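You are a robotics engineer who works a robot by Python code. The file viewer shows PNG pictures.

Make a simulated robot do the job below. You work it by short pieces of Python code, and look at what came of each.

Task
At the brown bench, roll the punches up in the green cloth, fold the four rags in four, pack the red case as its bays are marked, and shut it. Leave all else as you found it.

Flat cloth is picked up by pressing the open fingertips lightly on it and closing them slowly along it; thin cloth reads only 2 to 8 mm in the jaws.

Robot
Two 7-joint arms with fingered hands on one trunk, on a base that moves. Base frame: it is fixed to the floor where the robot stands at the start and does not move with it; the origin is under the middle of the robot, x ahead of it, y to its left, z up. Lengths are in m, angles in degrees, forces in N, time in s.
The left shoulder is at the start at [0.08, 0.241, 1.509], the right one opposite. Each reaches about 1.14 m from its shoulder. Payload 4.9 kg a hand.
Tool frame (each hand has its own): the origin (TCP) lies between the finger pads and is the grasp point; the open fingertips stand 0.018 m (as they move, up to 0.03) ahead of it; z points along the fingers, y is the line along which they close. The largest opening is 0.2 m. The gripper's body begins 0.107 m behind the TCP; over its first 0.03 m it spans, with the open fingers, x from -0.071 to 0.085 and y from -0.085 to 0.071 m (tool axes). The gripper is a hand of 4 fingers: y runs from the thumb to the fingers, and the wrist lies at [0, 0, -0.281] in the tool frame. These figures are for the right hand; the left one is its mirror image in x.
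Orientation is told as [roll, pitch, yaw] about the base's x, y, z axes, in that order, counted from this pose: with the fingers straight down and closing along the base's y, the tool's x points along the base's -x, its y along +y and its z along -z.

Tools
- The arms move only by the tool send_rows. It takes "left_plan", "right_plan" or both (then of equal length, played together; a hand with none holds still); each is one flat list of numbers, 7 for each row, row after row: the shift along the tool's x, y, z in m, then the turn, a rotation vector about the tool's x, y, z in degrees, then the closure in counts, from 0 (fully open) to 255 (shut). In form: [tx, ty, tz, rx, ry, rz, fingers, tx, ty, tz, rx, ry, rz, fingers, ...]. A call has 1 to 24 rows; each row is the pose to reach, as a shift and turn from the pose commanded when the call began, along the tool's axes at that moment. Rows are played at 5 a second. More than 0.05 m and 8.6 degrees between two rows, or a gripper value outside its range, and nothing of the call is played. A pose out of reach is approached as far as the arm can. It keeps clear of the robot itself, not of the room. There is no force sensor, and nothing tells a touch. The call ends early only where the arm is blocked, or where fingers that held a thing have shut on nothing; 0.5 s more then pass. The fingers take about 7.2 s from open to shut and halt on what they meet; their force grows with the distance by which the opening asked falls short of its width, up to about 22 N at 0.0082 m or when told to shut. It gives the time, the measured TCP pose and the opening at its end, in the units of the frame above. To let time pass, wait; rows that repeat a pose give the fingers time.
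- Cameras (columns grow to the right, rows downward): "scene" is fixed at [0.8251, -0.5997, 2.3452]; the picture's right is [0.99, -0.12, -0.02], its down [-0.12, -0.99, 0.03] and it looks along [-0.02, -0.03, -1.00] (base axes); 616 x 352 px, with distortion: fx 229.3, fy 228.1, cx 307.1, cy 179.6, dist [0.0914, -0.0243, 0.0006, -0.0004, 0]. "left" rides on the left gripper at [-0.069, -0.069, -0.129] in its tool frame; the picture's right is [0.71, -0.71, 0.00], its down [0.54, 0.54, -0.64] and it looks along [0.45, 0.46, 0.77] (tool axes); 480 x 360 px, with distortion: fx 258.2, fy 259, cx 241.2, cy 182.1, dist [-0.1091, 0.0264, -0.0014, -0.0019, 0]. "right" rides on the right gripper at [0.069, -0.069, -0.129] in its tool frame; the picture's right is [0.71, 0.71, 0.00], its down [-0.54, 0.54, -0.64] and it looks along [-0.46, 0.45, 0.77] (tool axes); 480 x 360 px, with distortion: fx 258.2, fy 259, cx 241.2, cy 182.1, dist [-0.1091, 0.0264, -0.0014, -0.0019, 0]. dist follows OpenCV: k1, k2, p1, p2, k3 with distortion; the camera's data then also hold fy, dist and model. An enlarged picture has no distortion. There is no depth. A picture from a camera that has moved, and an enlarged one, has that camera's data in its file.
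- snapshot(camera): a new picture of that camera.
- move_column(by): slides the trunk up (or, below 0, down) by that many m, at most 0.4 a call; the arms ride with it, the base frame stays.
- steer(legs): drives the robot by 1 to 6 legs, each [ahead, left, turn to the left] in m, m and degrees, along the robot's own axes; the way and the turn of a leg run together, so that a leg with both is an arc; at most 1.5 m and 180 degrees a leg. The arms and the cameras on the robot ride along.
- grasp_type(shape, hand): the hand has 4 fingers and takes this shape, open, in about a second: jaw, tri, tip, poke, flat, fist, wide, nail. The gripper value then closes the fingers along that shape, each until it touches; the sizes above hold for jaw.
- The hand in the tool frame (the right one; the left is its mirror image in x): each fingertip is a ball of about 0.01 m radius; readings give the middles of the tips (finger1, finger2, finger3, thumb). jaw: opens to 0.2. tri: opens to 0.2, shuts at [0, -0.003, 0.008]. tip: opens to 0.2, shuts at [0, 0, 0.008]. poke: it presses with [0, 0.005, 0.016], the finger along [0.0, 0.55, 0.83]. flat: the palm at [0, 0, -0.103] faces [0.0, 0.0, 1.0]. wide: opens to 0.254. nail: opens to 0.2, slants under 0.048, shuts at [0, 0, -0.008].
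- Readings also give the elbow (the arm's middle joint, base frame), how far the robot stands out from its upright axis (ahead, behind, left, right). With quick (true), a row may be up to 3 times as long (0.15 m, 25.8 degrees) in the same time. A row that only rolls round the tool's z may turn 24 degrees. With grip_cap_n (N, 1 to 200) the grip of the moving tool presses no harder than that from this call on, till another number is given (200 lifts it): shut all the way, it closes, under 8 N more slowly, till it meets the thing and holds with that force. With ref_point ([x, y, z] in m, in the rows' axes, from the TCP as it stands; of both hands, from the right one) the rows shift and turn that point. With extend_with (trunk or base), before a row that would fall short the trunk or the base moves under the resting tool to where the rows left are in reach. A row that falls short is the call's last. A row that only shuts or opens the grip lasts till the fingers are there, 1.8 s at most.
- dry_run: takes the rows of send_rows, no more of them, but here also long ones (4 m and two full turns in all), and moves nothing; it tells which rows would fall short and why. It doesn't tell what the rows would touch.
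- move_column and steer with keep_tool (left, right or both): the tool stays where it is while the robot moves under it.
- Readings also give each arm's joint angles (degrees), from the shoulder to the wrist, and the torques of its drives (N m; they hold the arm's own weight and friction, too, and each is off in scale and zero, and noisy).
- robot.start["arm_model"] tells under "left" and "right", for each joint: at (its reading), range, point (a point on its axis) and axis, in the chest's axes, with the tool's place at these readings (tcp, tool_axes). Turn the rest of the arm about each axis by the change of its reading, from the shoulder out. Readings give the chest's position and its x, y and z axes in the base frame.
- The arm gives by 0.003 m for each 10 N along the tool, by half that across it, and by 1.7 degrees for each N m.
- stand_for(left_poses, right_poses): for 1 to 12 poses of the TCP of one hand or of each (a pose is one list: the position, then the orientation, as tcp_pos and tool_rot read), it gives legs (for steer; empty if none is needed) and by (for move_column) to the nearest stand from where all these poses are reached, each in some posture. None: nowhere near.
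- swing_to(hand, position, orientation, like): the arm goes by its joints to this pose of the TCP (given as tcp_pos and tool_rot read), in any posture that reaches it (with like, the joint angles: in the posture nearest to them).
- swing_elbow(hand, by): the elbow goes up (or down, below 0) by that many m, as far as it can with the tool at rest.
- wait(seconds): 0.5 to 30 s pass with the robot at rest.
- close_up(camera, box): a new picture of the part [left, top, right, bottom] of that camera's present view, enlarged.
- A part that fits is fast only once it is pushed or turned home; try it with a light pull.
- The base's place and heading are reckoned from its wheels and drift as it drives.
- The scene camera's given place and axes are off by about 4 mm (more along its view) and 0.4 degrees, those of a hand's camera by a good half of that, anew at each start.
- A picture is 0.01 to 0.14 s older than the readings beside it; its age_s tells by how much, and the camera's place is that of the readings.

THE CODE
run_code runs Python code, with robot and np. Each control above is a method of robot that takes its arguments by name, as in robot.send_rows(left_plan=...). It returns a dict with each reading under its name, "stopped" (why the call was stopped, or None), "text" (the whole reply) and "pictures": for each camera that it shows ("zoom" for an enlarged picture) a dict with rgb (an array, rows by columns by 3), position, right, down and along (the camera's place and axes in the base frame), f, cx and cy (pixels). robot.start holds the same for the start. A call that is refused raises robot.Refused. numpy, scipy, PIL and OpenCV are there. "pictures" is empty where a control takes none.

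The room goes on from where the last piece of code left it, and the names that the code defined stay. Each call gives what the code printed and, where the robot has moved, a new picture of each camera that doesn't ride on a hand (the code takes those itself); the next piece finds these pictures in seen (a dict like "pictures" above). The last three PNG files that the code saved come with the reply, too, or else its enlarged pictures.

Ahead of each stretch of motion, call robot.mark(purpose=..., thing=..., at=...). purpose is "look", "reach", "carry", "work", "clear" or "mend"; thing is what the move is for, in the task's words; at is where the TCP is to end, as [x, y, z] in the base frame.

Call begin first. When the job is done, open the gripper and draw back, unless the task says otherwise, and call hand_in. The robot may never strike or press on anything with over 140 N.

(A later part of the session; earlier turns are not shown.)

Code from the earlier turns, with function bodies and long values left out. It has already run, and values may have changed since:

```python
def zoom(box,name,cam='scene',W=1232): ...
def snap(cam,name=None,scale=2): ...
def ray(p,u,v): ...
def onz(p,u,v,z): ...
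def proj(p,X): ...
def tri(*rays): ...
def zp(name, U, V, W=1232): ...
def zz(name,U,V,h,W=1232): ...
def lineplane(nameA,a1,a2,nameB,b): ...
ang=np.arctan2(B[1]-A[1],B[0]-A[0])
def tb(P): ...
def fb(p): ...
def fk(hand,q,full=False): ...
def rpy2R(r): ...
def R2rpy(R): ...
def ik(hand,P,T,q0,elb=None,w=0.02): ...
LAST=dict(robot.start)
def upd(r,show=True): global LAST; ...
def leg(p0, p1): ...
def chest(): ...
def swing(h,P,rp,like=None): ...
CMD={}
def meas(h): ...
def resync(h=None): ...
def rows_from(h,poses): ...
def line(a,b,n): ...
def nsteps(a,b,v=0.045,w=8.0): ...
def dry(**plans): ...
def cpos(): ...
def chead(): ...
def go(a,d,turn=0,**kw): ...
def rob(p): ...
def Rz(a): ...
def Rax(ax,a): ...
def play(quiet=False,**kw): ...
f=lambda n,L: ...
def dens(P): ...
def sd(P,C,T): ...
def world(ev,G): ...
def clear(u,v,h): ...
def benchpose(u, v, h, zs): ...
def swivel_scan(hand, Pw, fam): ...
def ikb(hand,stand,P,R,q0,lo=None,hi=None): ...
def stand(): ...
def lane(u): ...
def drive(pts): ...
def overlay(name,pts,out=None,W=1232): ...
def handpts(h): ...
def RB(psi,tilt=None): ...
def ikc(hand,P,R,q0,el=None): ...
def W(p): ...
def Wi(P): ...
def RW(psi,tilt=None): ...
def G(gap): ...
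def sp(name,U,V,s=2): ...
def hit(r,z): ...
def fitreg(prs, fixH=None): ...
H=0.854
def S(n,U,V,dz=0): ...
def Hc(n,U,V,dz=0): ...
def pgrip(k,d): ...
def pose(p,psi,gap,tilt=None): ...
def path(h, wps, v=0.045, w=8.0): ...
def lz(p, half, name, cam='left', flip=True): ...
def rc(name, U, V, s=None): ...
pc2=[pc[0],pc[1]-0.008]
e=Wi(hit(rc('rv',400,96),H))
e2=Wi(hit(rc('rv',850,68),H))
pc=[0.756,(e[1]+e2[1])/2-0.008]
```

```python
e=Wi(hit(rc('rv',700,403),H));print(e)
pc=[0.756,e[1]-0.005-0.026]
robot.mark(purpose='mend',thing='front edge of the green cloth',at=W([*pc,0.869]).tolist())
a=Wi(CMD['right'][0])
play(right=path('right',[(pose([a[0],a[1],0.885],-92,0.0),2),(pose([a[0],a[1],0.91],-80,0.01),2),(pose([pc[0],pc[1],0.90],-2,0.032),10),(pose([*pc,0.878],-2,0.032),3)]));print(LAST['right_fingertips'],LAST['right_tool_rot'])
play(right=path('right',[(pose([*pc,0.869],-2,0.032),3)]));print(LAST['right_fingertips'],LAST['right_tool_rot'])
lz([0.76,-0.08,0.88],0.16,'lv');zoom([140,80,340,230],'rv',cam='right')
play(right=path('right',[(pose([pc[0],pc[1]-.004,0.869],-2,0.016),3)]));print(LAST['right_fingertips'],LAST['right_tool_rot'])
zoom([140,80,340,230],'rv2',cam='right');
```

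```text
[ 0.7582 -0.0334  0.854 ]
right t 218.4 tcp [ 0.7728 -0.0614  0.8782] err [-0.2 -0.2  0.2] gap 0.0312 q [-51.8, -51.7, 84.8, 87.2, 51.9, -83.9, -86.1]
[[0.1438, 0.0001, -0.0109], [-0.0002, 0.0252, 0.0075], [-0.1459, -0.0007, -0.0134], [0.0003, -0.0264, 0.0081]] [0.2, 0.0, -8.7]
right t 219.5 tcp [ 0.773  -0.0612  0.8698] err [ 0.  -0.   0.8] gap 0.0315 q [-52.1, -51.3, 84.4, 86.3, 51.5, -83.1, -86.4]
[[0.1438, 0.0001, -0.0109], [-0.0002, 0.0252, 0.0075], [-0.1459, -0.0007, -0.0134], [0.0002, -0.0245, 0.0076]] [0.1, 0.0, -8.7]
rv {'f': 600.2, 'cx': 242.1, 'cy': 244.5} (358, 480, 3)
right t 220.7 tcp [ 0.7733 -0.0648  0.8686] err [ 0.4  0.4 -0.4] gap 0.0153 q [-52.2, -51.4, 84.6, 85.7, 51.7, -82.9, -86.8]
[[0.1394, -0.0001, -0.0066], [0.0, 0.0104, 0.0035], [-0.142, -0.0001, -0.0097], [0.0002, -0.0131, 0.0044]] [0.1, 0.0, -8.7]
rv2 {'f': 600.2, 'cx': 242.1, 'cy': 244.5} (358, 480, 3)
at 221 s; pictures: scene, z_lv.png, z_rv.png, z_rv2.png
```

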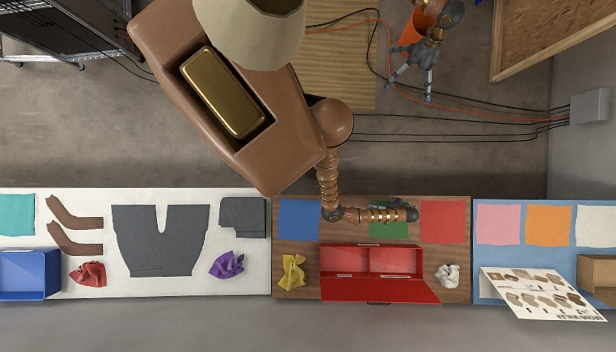

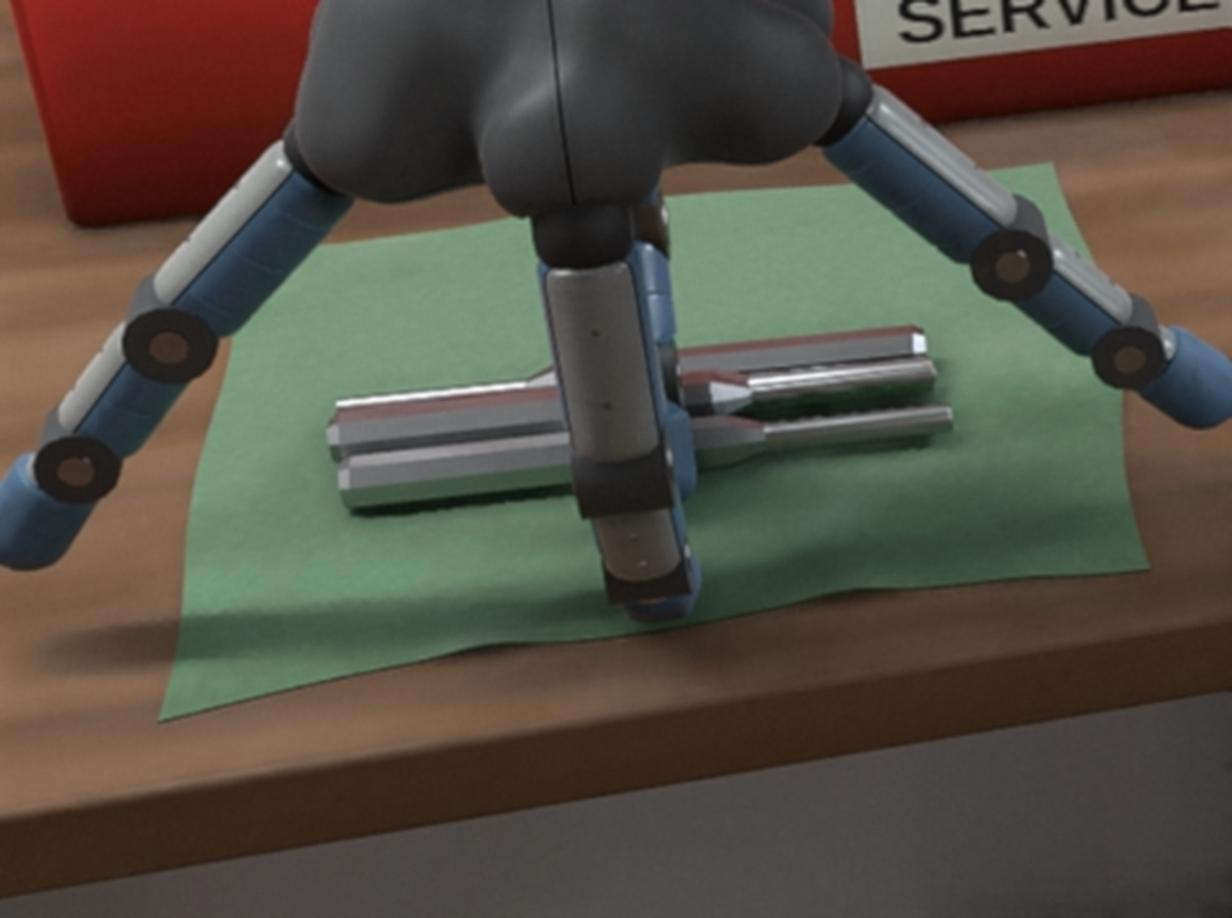

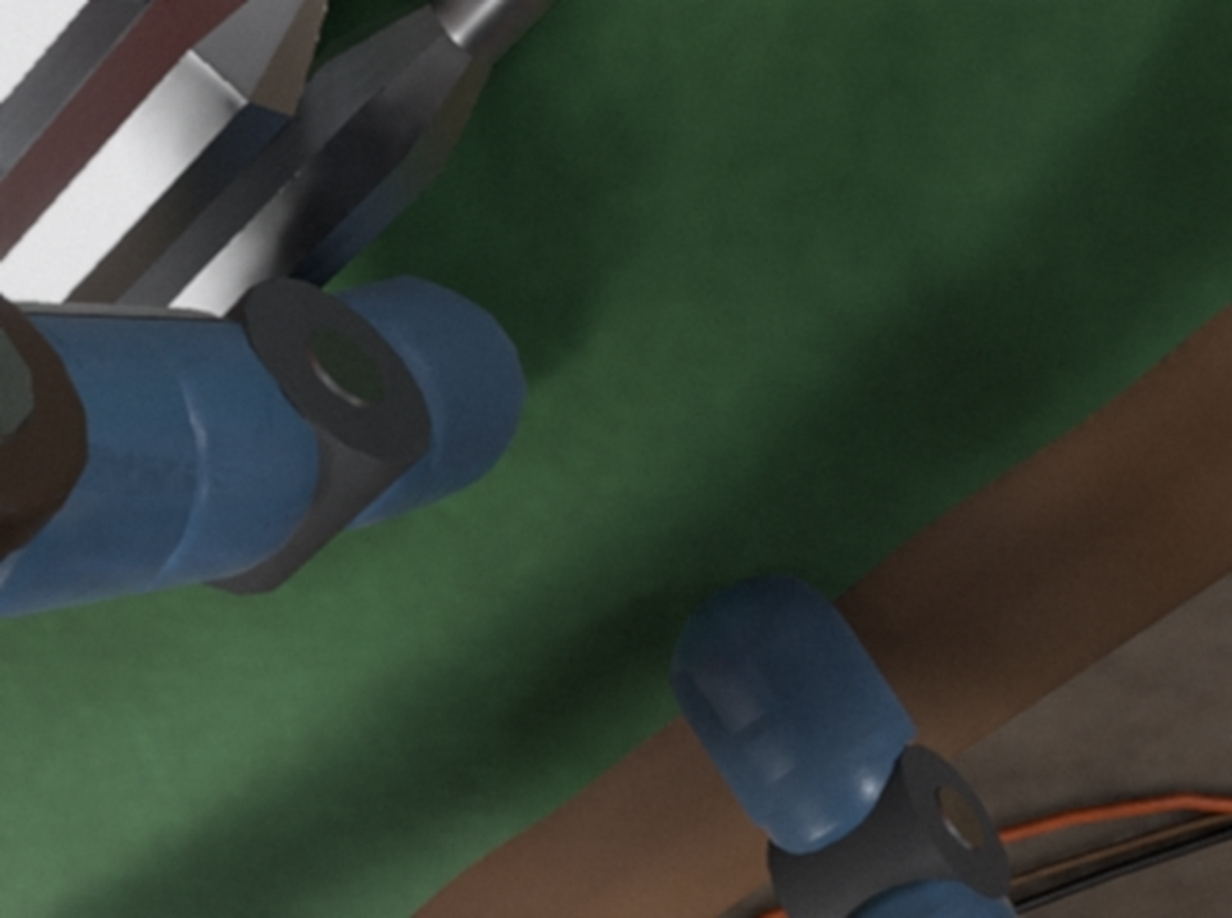

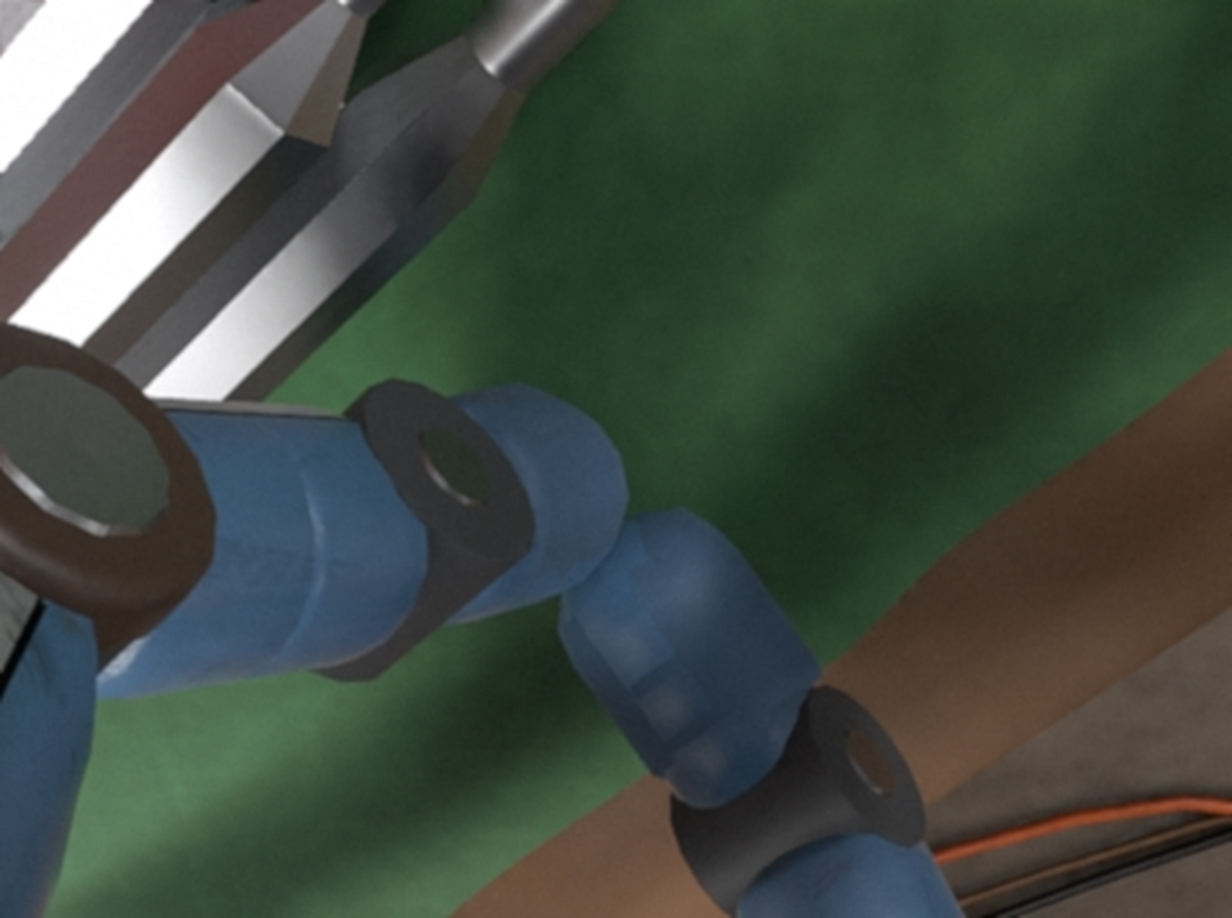

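```python
def tips(h='right'):
    t=np.array(LAST[h+'_fingertips']);z=LAST[h+'_tcp_pos'][2]
    print('  t',LAST['time_s'],'gap',LAST[h+'_finger_gap'],'z %.4f err %.1f'%(z,1000*(z-CMD[h][0][2])),'f2',(t[1]*1000).round(1),'th',(t[3]*1000).round(1),'bottoms',((z-t[[1,3],2]-0.862)*1000).round(1),'spare',(t[0]*1000).round(0))
pc=[0.756,e[1]-0.005-0.028]
play(right=path('right',[(pose([*pc,0.876],-2,0.036),3)]),quiet=True);tips()
play(right=path('right',[(pose([*pc,0.868],-2,0.036),3)]),quiet=True);tips()
for i,(g,z) in enumerate(((0.028,0.867),(0.020,0.866))):
    play(right=path('right',[(pose([pc[0],pc[1]-.002*(i+1),z],-2,g),2)]),quiet=True,grip_cap_n=5);tips()
    zoom([140,80,340,230],'rv%d'%i,cam='right')
lz([0.76,-0.08,0.88],0.16,'lv');
```

```text
t 221.9 gap 0.0348 z 0.8758 err -0.2 f2 [-0.2 27.8  8.8] th [ -0.3 -27.6   7.6] bottoms [5.  6.2] spare [145.   0. -11.]
  t 222.8 gap 0.0354 z 0.8697 err 1.7 f2 [-0.2 27.8  8.8] th [  0.3 -26.8   8.3] bottoms [-1.1 -0.6] spare [145.   0. -11.]
  t 223.8 gap 0.0324 z 0.8681 err 1.1 f2 [-0.5 18.3  4.8] th [  0.1 -22.    6.4] bottoms [ 1.3 -0.3] spare [129.   0.   1.]
rv0 {'f': 600.2, 'cx': 242.1, 'cy': 244.5} (358, 480, 3)
  t 224.6 gap 0.0309 z 0.8671 err 1.1 f2 [ 0.5 18.8  5. ] th [ -0.3 -20.3   4.3] bottoms [0.1 0.8] spare [127.  -0.   1.]
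rv1 {'f': 600.2, 'cx': 242.1, 'cy': 244.5} (358, 480, 3)
at 225 s; pictures: scene, z_rv0.png, z_rv1.png, z_lv.png
```

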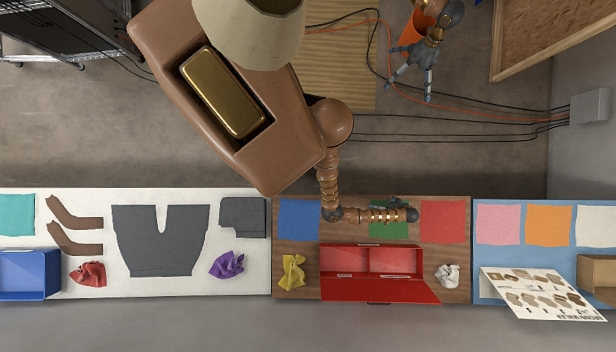

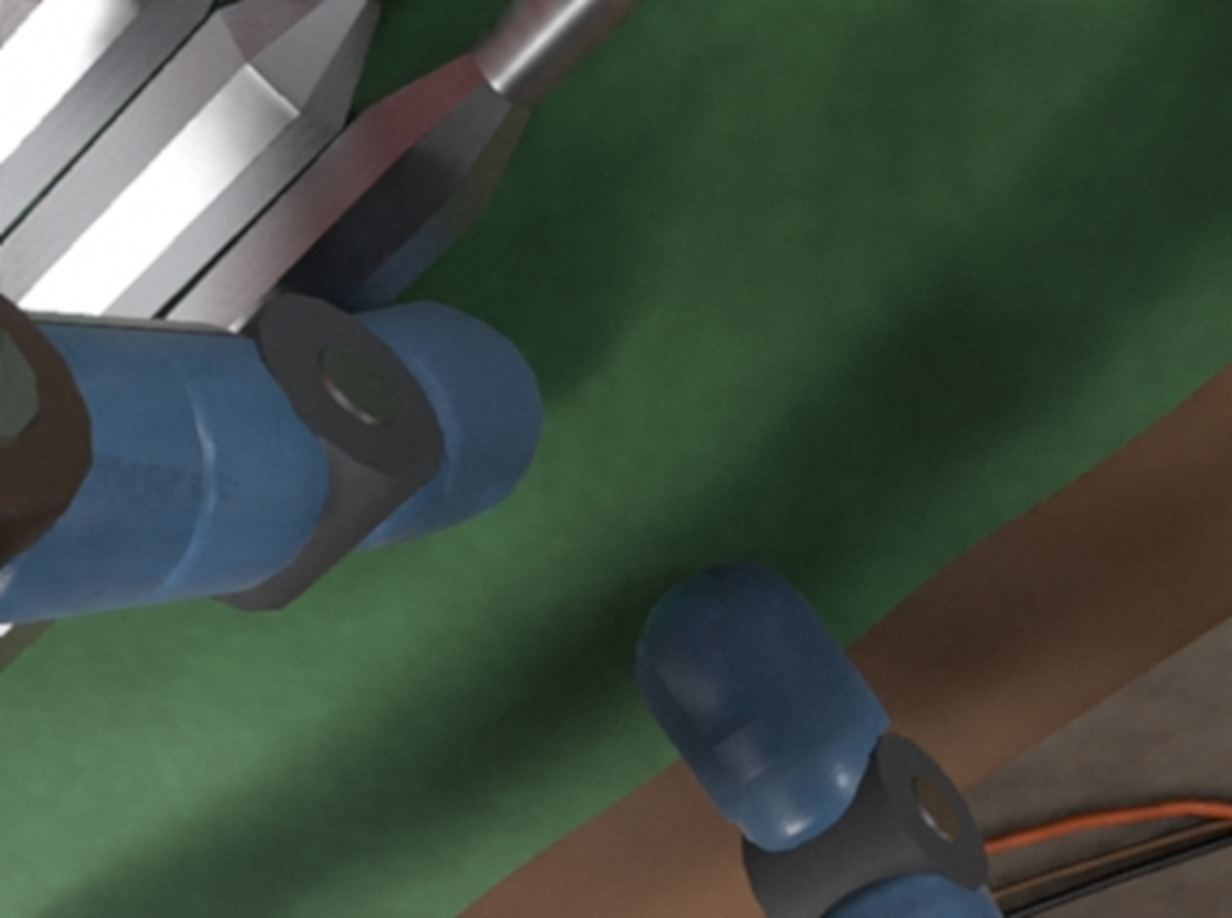

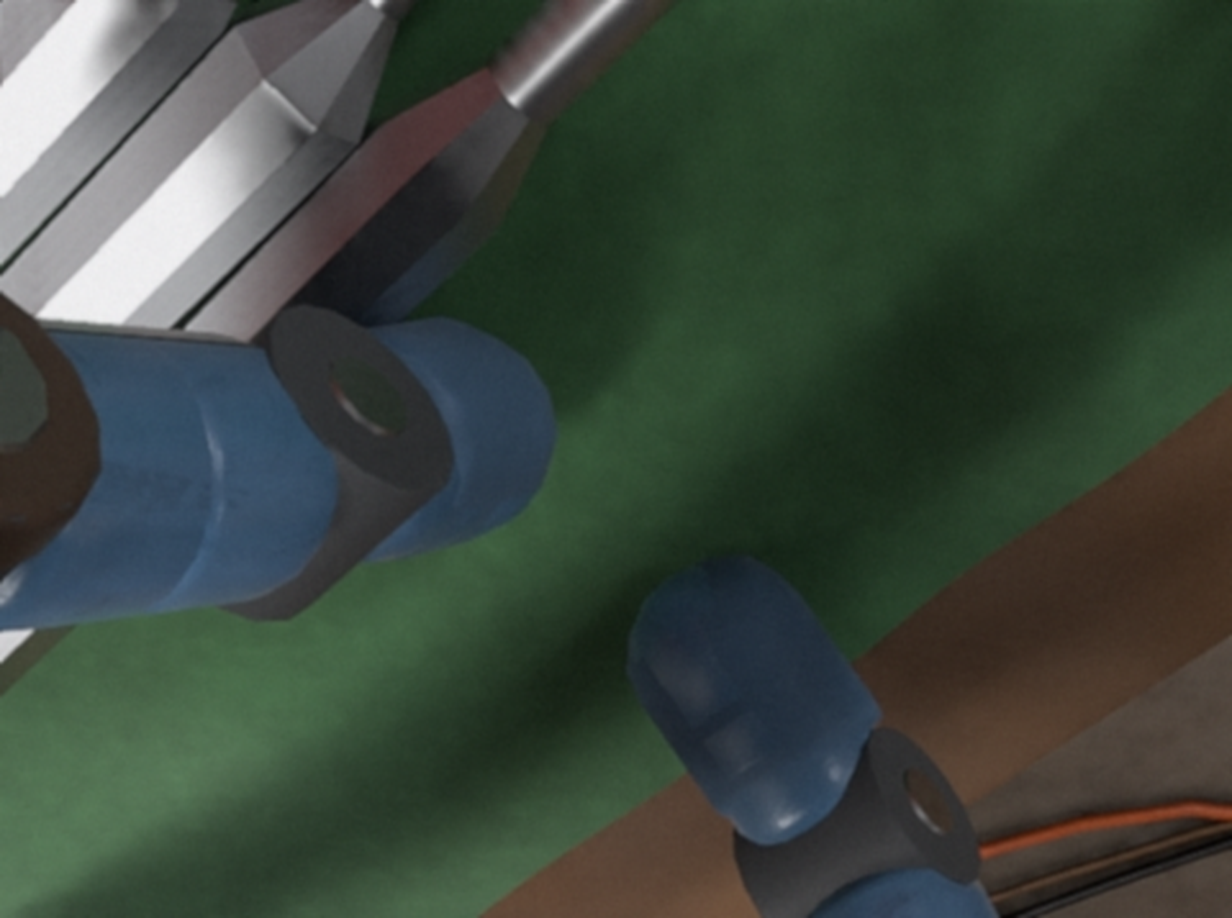

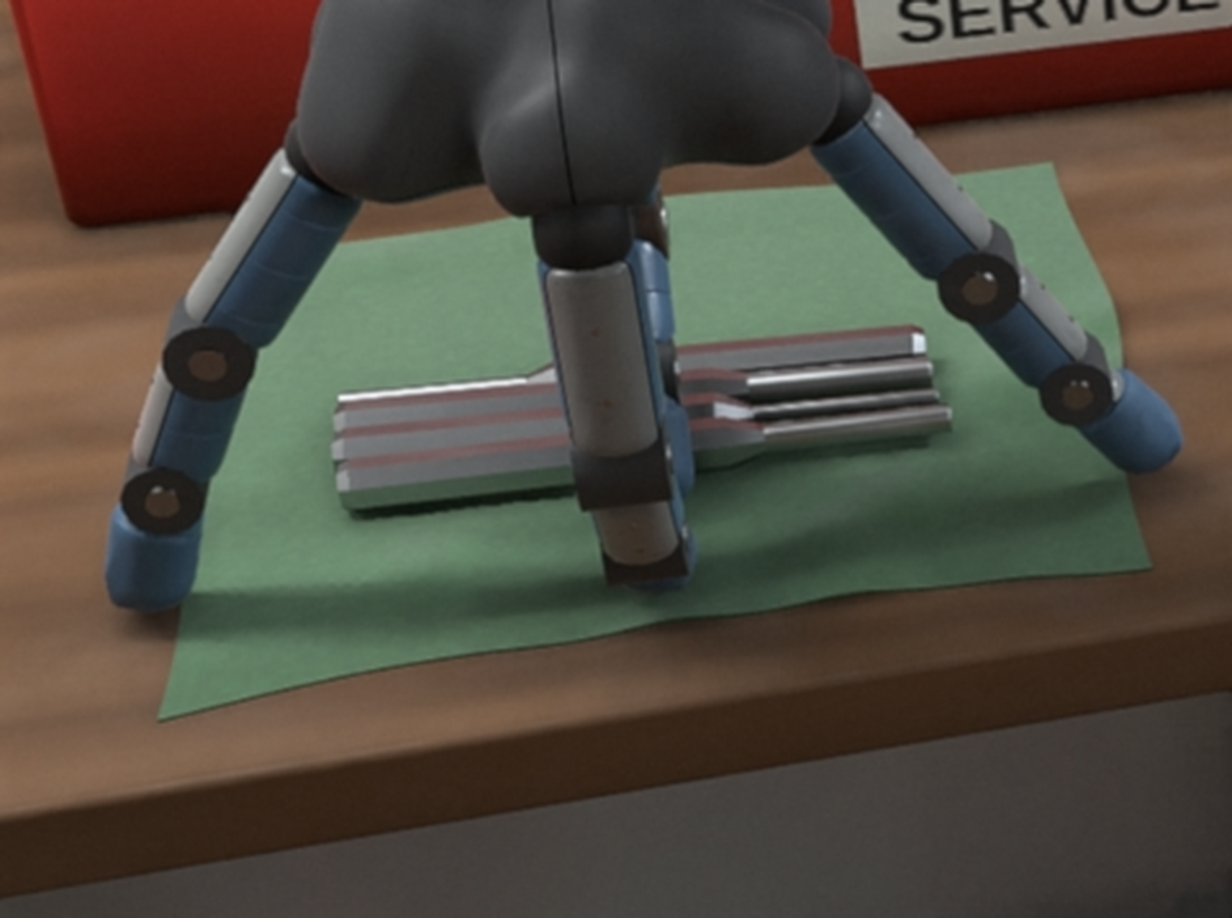

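```python
pc=[0.756,-0.064]
robot.mark(purpose='work',thing='slide the green cloth to the front edge',at=W([pc[0],pc[1]+.03,0.867]).tolist())
play(right=path('right',[(pose([*pc,0.874],-2,0.030),2)]),quiet=True,grip_cap_n=14);tips()
play(right=path('right',[(pose([*pc,0.867],-2,0.030),2),(pose([pc[0],pc[1]+.03,0.867],-2,0.030),9)]),quiet=True);tips()
zoom([140,80,340,230],'rv',cam='right');lz([0.76,-0.08,0.88],0.16,'lv');
```

```text
t 225.4 gap 0.03 z 0.8737 err -0.3 f2 [ 0.1 23.9  7.6] th [  0.  -24.4   8.5] bottoms [4.1 3.2] spare [137.   0.  -5.]
  t 228.0 gap 0.0306 z 0.8696 err 2.6 f2 [ 0.1 23.9  7.6] th [  0.  -24.4   8.5] bottoms [ 0.  -0.9] spare [146.   0. -13.]
rv {'f': 600.2, 'cx': 242.1, 'cy': 244.5} (358, 480, 3)
at 228 s; pictures: scene, z_rv.png, z_lv.png
```

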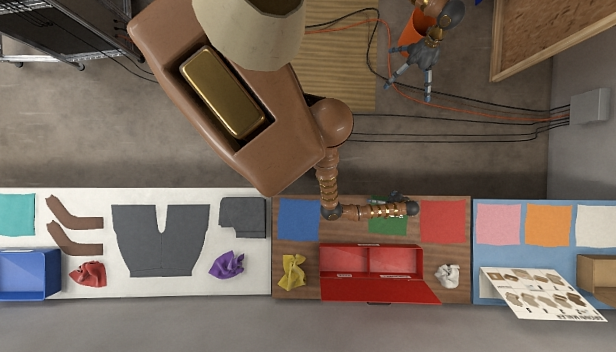

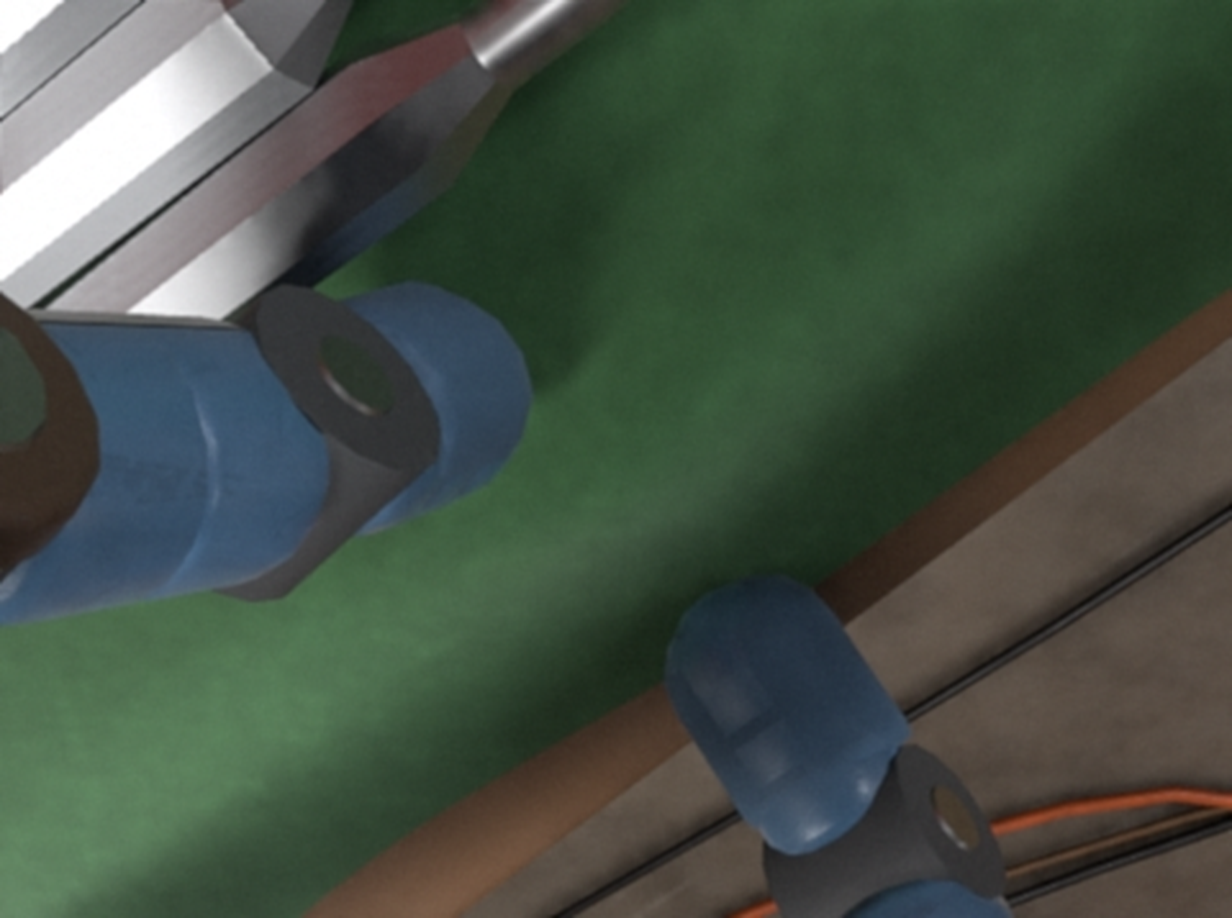

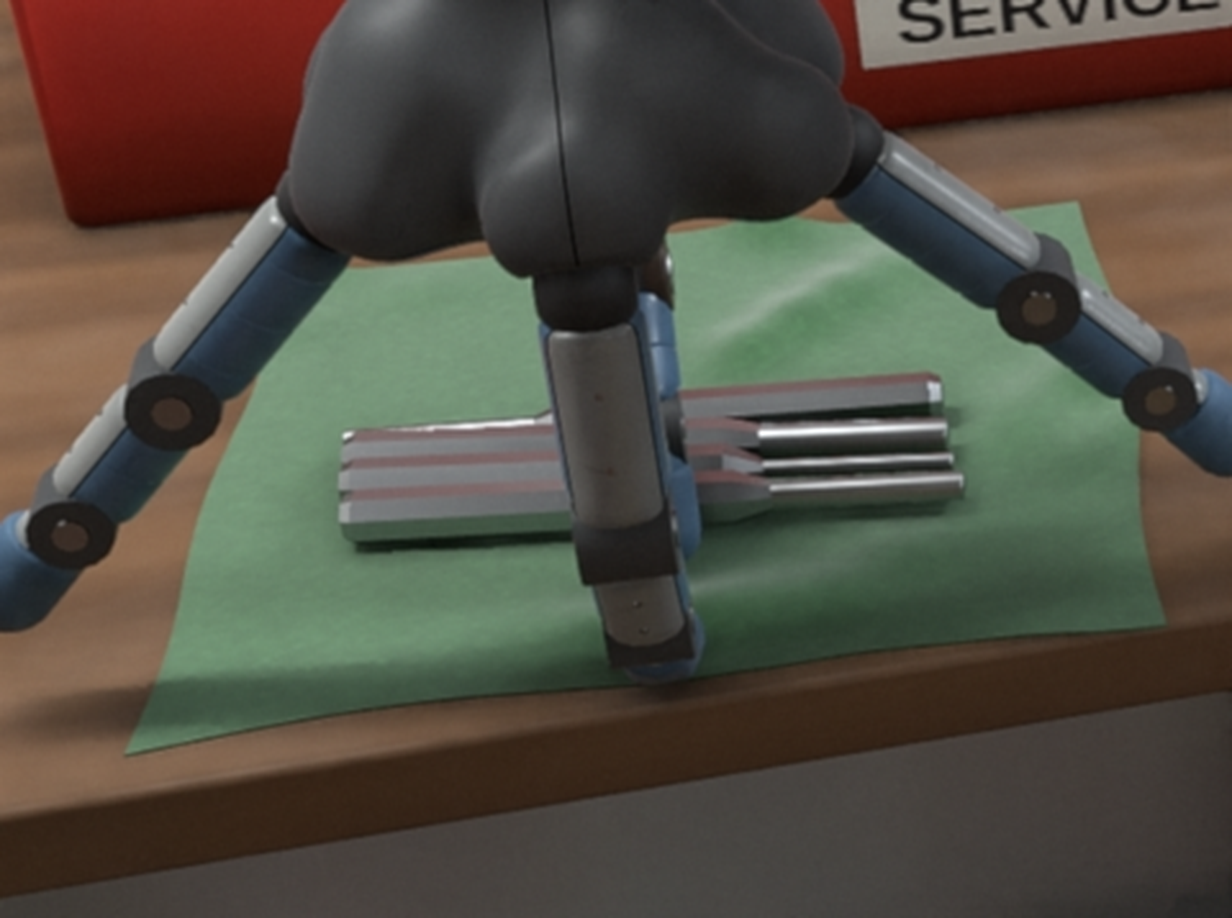

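```python
v0=pc[1]+.03
robot.mark(purpose='work',thing='slide the green cloth over the front edge',at=W([0.785,v0+.047,0.867]).tolist())
play(right=path('right',[(pose([0.760,v0,0.874],-2,0.030),2),(pose([0.785,v0+.001,0.874],-2,0.030),2),(pose([0.785,v0+.001,0.8675],-2,0.030),2),(pose([0.785,v0+.048,0.8675],-2,0.030),12),(pose([0.78,v0+.052,0.885],-2,0.030),2)]),quiet=True);tips()
zoom([100,40,380,250],'rv',cam='right');lz([0.76,-0.04,0.87],0.17,'lv');lz([0.75,-0.1,H],0.16,'sg',cam='scene');
```

```text
t 232.6 gap 0.03 z 0.8847 err -0.3 f2 [-0.2 25.3  9.1] th [  0.  -24.4   8.5] bottoms [13.6 14.2] spare [146.   0. -13.]
rv {'f': 416.2, 'cx': 240.9, 'cy': 243.6} (358, 480, 3)
at 233 s; pictures: scene, z_rv.png, z_lv.png, z_sg.png
```

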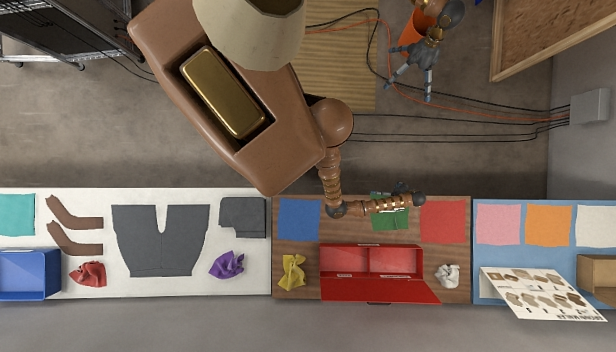

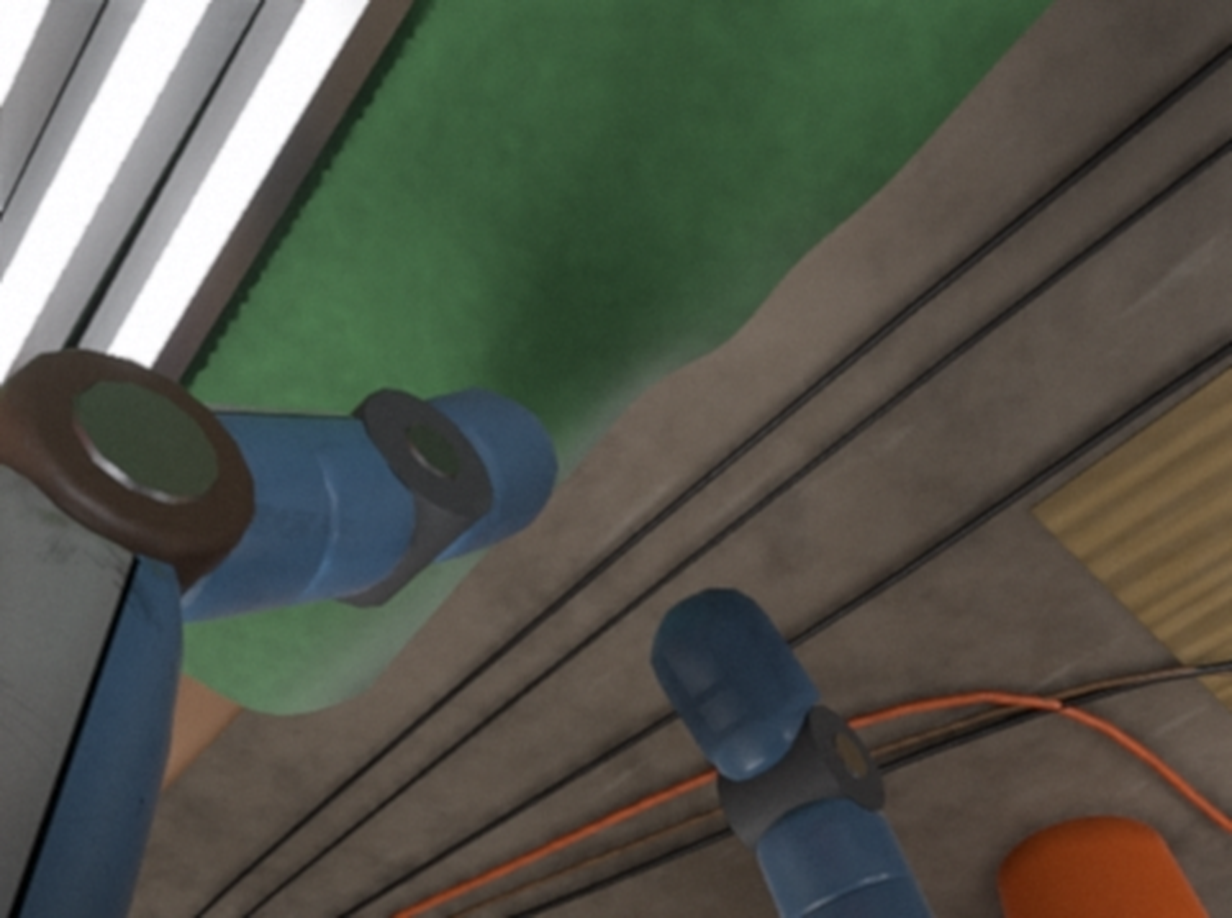

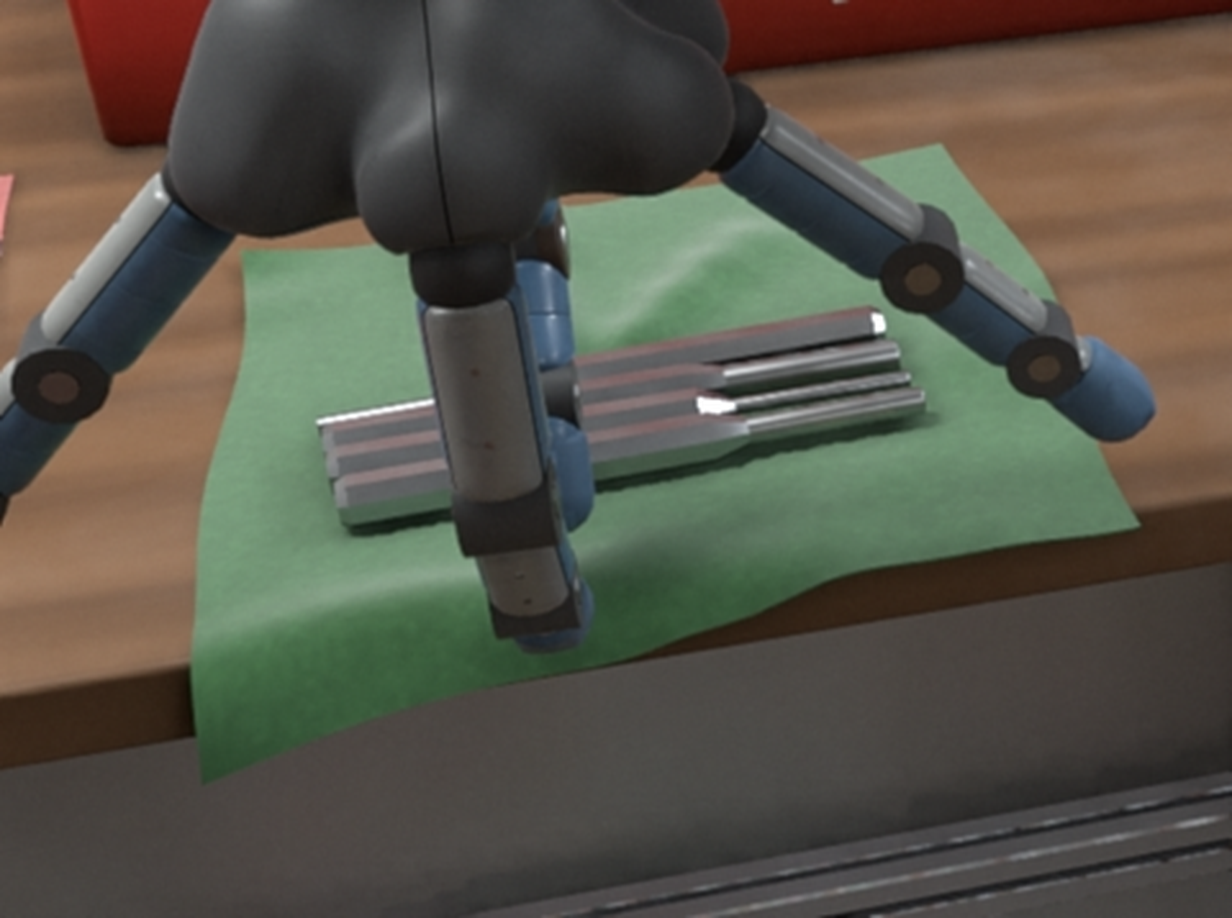

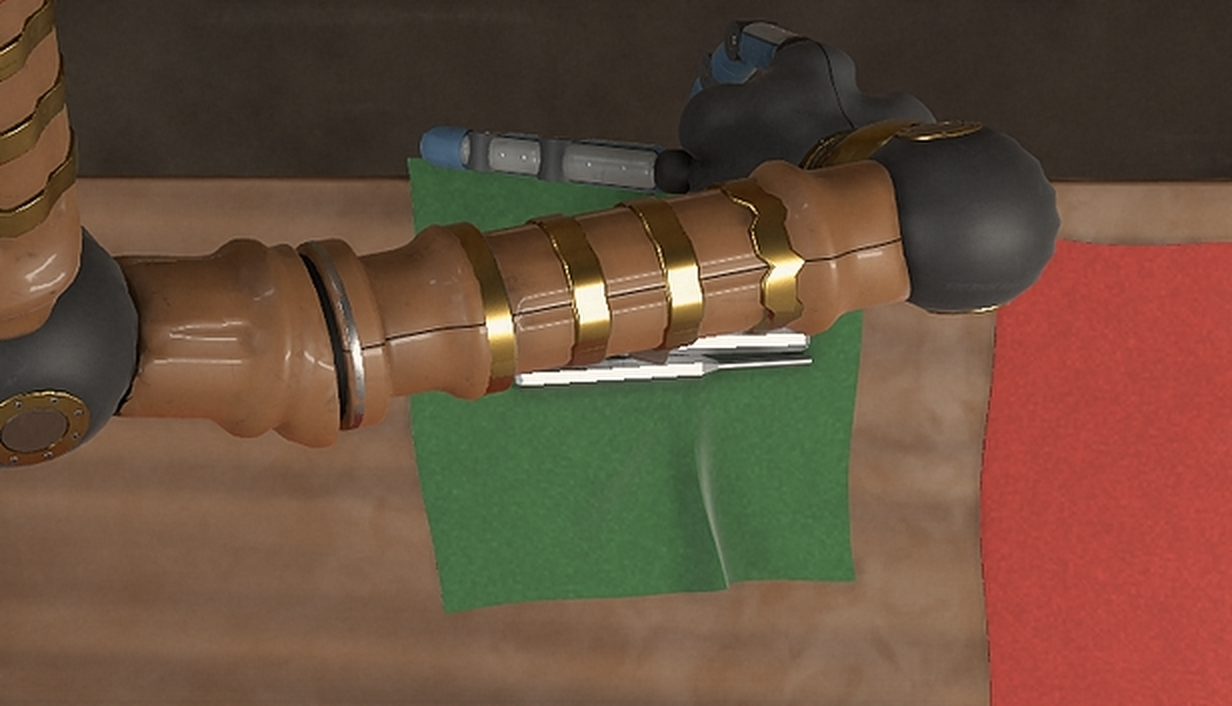

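```python
def curve_tri(n1,P1,n2,P2,N=200):
    P2=np.array(P2,float);s=np.r_[0,np.cumsum(np.linalg.norm(np.diff(P2,axis=0),axis=1))];t=np.linspace(0,s[-1],N);Q=np.c_[np.interp(t,s,P2[:,0]),np.interp(t,s,P2[:,1])]
    R2=[zp(n2,*q) for q in Q];out=[]
    for p in P1:
        r1=zp(n1,*p);res=[tri(r1,r) for r in R2];k=int(np.argmin([e[0] for _,e in res]));out.append(Wi(res[k][0]));print(p,(out[-1]-[0,0,H]).round(4),round(res[k][1][0],4),Q[k].round())
    return out
curve_tri('lv',[(520,680),(620,660),(700,635),(750,615),(800,594),(850,577),(950,557)],'rv',[(1055,0),(960,110),(890,185),(800,262),(745,328),(712,352),(650,385),(590,445),(555,485),(490,550),(390,660),(340,705)]);
print([ (Wi(zz('lv',*q,H))).round(4) for q in[(0,697),(190,665),(1232,500)]])
o,d=zp('lv',700,652);o_,d_=Wi(o),Wi(o+d)-Wi(o);print('apron bottom',o_+d_*(0-o_[1])/d_[1]-[0,0,H])
print('punch near side',[Wi(zz('lv',*q,H+.001)).round(4) for q in[(350,528),(700,465)]],'far',S('sg',520,385,.006),S('sg',700,374,.006),'ridge',S('sg',728,588,.012),S('sg',705,480,.012),S('sg',443,611),S('sg',854,580))
```

```text
(520, 680) [ 0.7924  0.0168 -0.0142] 0.0002 [573. 465.]
(620, 660) [ 0.7672  0.0164 -0.0133] 0.0 [664. 378.]
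(700, 635) [ 0.7463  0.0177 -0.0086] 0.0002 [759. 312.]
(750, 615) [ 0.7328  0.0157 -0.0064] 0.0 [816. 248.]
(800, 594) [ 0.7194  0.015  -0.0028] 0.0001 [886. 189.]
(850, 577) [ 0.7058  0.0134 -0.0011] 0.0 [959. 111.]
(950, 557) [ 0.684   0.0117 -0.0017] 0.005 [1055.    0.]
[array([0.9155, 0.0064, 0.854 ]), array([0.871 , 0.0059, 0.854 ]), array([0.6006, 0.008 , 0.854 ])]
apron bottom [ 0.7474  0.     -0.0265]
punch near side [array([ 0.8338, -0.0463,  0.855 ]), array([ 0.7407, -0.0512,  0.855 ])] far [ 0.6885 -0.1121  0.86  ] [ 0.7852 -0.1057  0.86  ] ridge [ 0.7996 -0.2206  0.866 ] [ 0.7865 -0.162   0.866 ] [ 0.65  -0.237  0.854] [ 0.872  -0.2188  0.854 ]
at 233 s; pictures: none, as the robot has not moved
```

```python
print('edge by right cam',[Wi(hit(rc('rv',*q),H-.001)).round(4) for q in[(165,788),(238,710)]],'scene',S('sg',300,179),S('sg',1150,182))
def pp(pc,psi,gap,tilt=None):
    # pose from the pinch centre (8 mm ahead of the TCP)
    R=RW(psi,tilt);return [W(pc)-0.008*R[:,2],R,G(gap)]
T45=([1,0,0],-45);print('tool z',Rz(-np.degrees(ang))@RW(0,T45)[:,2],'y',Rz(-np.degrees(ang))@RW(0,T45)[:,1])
u0=0.762;r_=0.031;s_=0.7071
f2=np.array([u0,0.017,H-0.030]);pc0=f2-r_*np.array([0,s_,-s_])
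pr=path('right',[pp(pc0+[0,0.035,0.02],0,0.042,T45),(pp(pc0+[0,0.028,0.0],0,0.042,T45),2),(pp(pc0,0,0.042,T45),4)])
r=dry(right=pr)
if 'short' not in r['text']:
    robot.mark(purpose='reach',thing='hanging edge of the green cloth',at=pr[-1][0].tolist())
    play(right=pr);print([ (Wi(p)-[0,0,H]).round(4) for p in handpts('right')[:4]])
    zoom([100,40,380,250],'rv',cam='right');lz([0.76,-0.0,0.87],0.17,'lv');
```

```text
edge by right cam [array([0.9087, 0.0004, 0.853 ]), array([ 0.8759, -0.0002,  0.853 ])] scene [ 0.5702 -0.0013  0.854 ] [ 1.0273 -0.0015  0.854 ]
tool z [ 0.0006 -0.7071 -0.7071] y [-0.0006  0.7071 -0.7071]
every row is in reach
right fingertips at the last pose, as now bent (base frame): [[1.192, -0.778, 0.861], [1.337, -0.793, 0.828], [1.482, -0.812, 0.861], [1.333, -0.827, 0.863]]
right t 235.5 tcp [0.7793 0.0044 0.8516] err [0.5 0.4 0. ] gap 0.0408 q [-68.5, -50.2, 64.3, 92.1, 11.3, -100.3, -50.8]
[array([0.6165, 0.011 , 0.0066]), array([ 0.762 ,  0.0177, -0.0304]), array([0.9079, 0.0105, 0.0074]), array([ 0.7628, -0.0268,  0.0132])]
rv {'f': 416.2, 'cx': 240.9, 'cy': 243.6} (358, 480, 3)
at 235 s; pictures: scene, z_rv.png, z_lv.png
```

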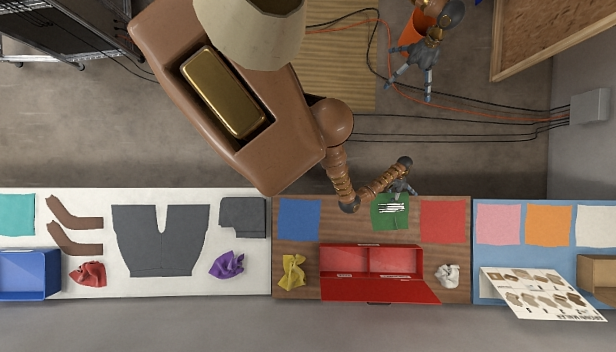

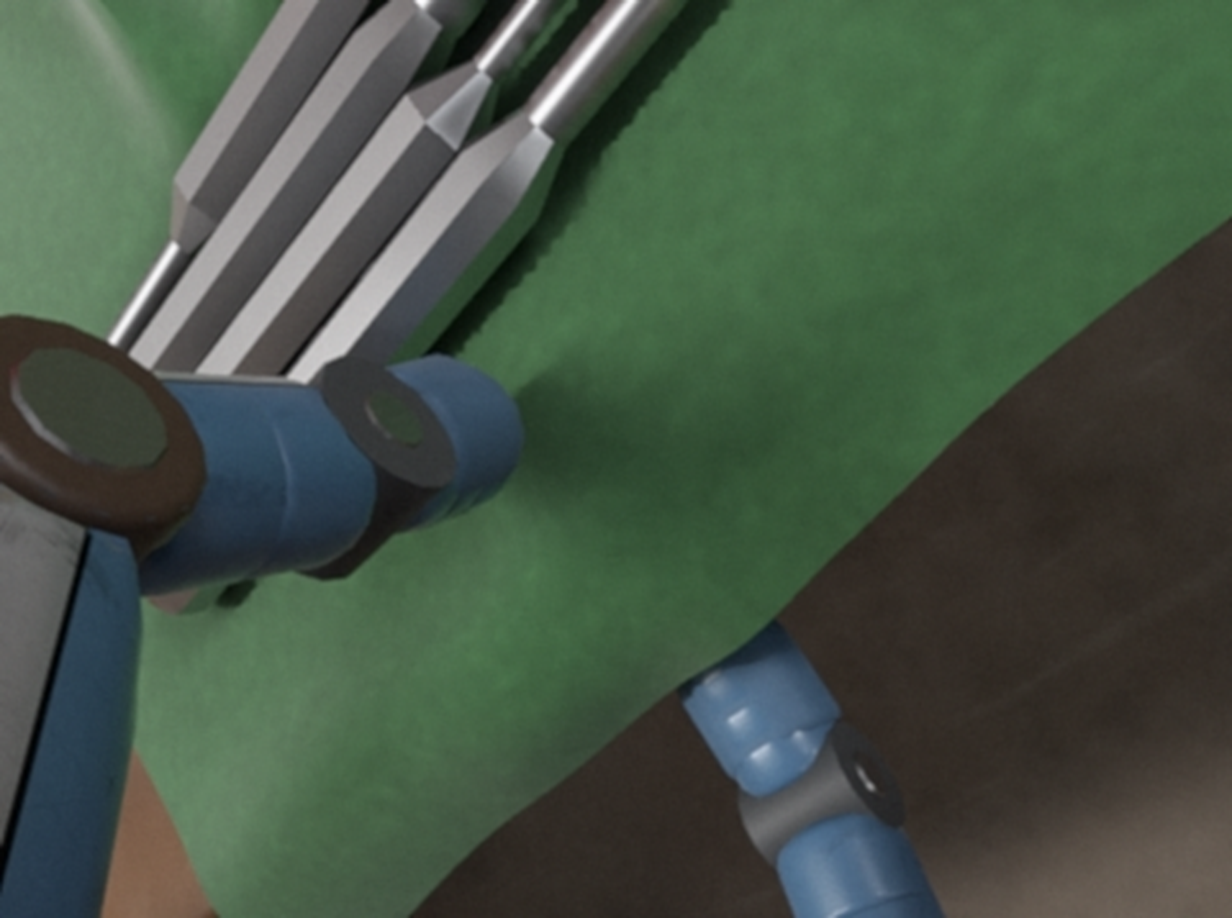

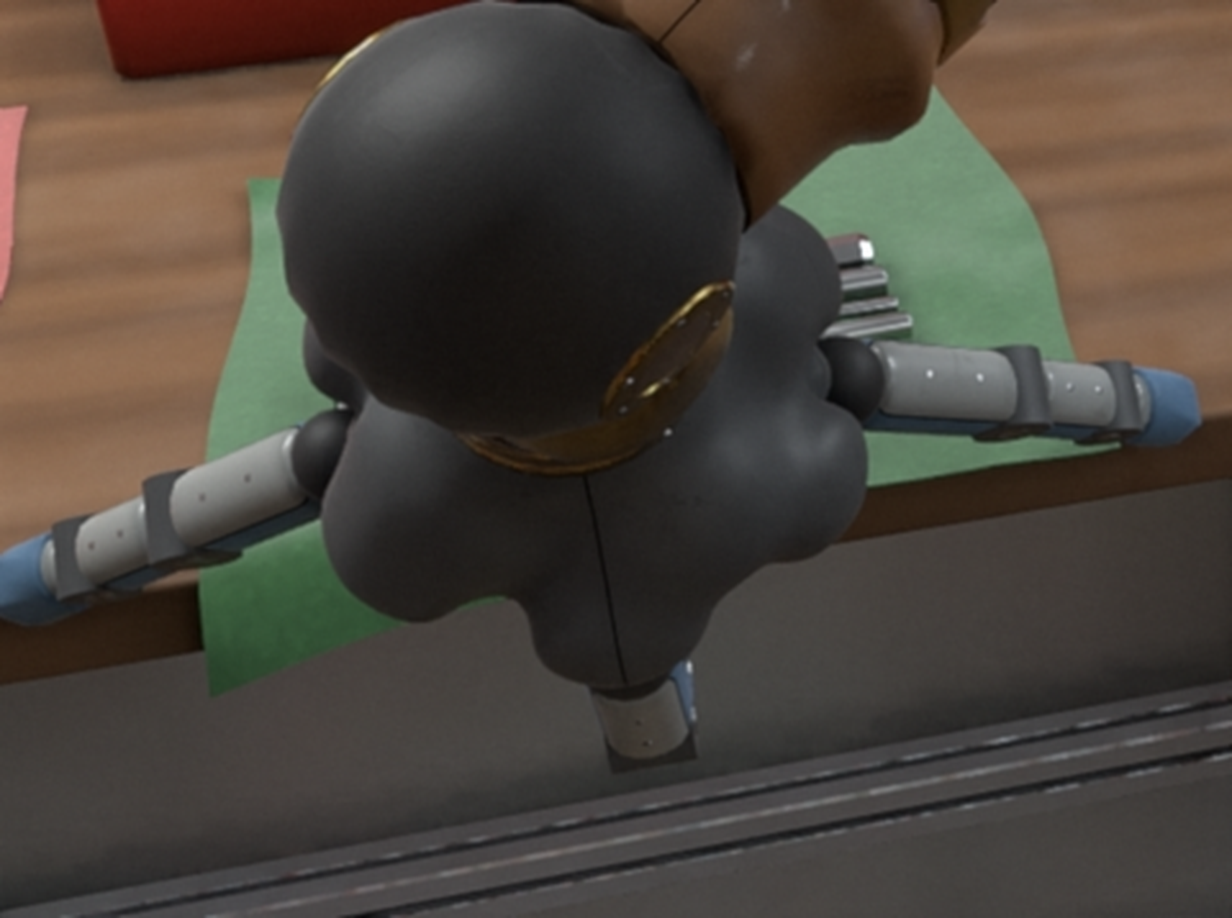

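```python
def fp(f2,gap,T=T45,psi=0,s=s_):
    r=gap/2+0.01;return pp(np.array(f2)-r*np.array([0,s,-s]),psi,gap,T)
robot.mark(purpose='reach',thing='hanging edge of the green cloth',at=fp([u0,0.0125,H+0.006],0.0)[0].tolist())
play(right=path('right',[(fp([u0,0.0135,H-0.024],0.036),2),(fp([u0,0.0125,H-0.008],0.018),4),(fp([u0,0.011,H+0.004],0.004),3),(fp([u0,0.009,H+0.007],0.0),2)]),grip_cap_n=14);tips()
zoom([100,40,380,250],'rv',cam='right');print([ (Wi(p)-[0,0,H]).round(4) for p in handpts('right')[:4]])
```

```text
right t 239.3 tcp [0.7794 0.0109 0.8736] err [ 0.6  0.  -0.1] gap 0.0 q [-68.2, -51.1, 65.0, 95.3, 12.0, -103.0, -51.1]
  t 239.3 gap 0.0 z 0.8736 err -0.1 f2 [ 0.7  4.8 11.2] th [-0.5 -8.9 12.1] bottoms [ 0.4 -0.5] spare [125.  -0.   2.]
rv {'f': 416.2, 'cx': 240.9, 'cy': 243.6} (358, 480, 3)
[array([0.6377, 0.0062, 0.0183]), array([0.7618, 0.0031, 0.0083]), array([0.8888, 0.006 , 0.0183]), array([ 0.763 , -0.0072,  0.0173])]
at 239 s; pictures: scene, z_rv.png
```

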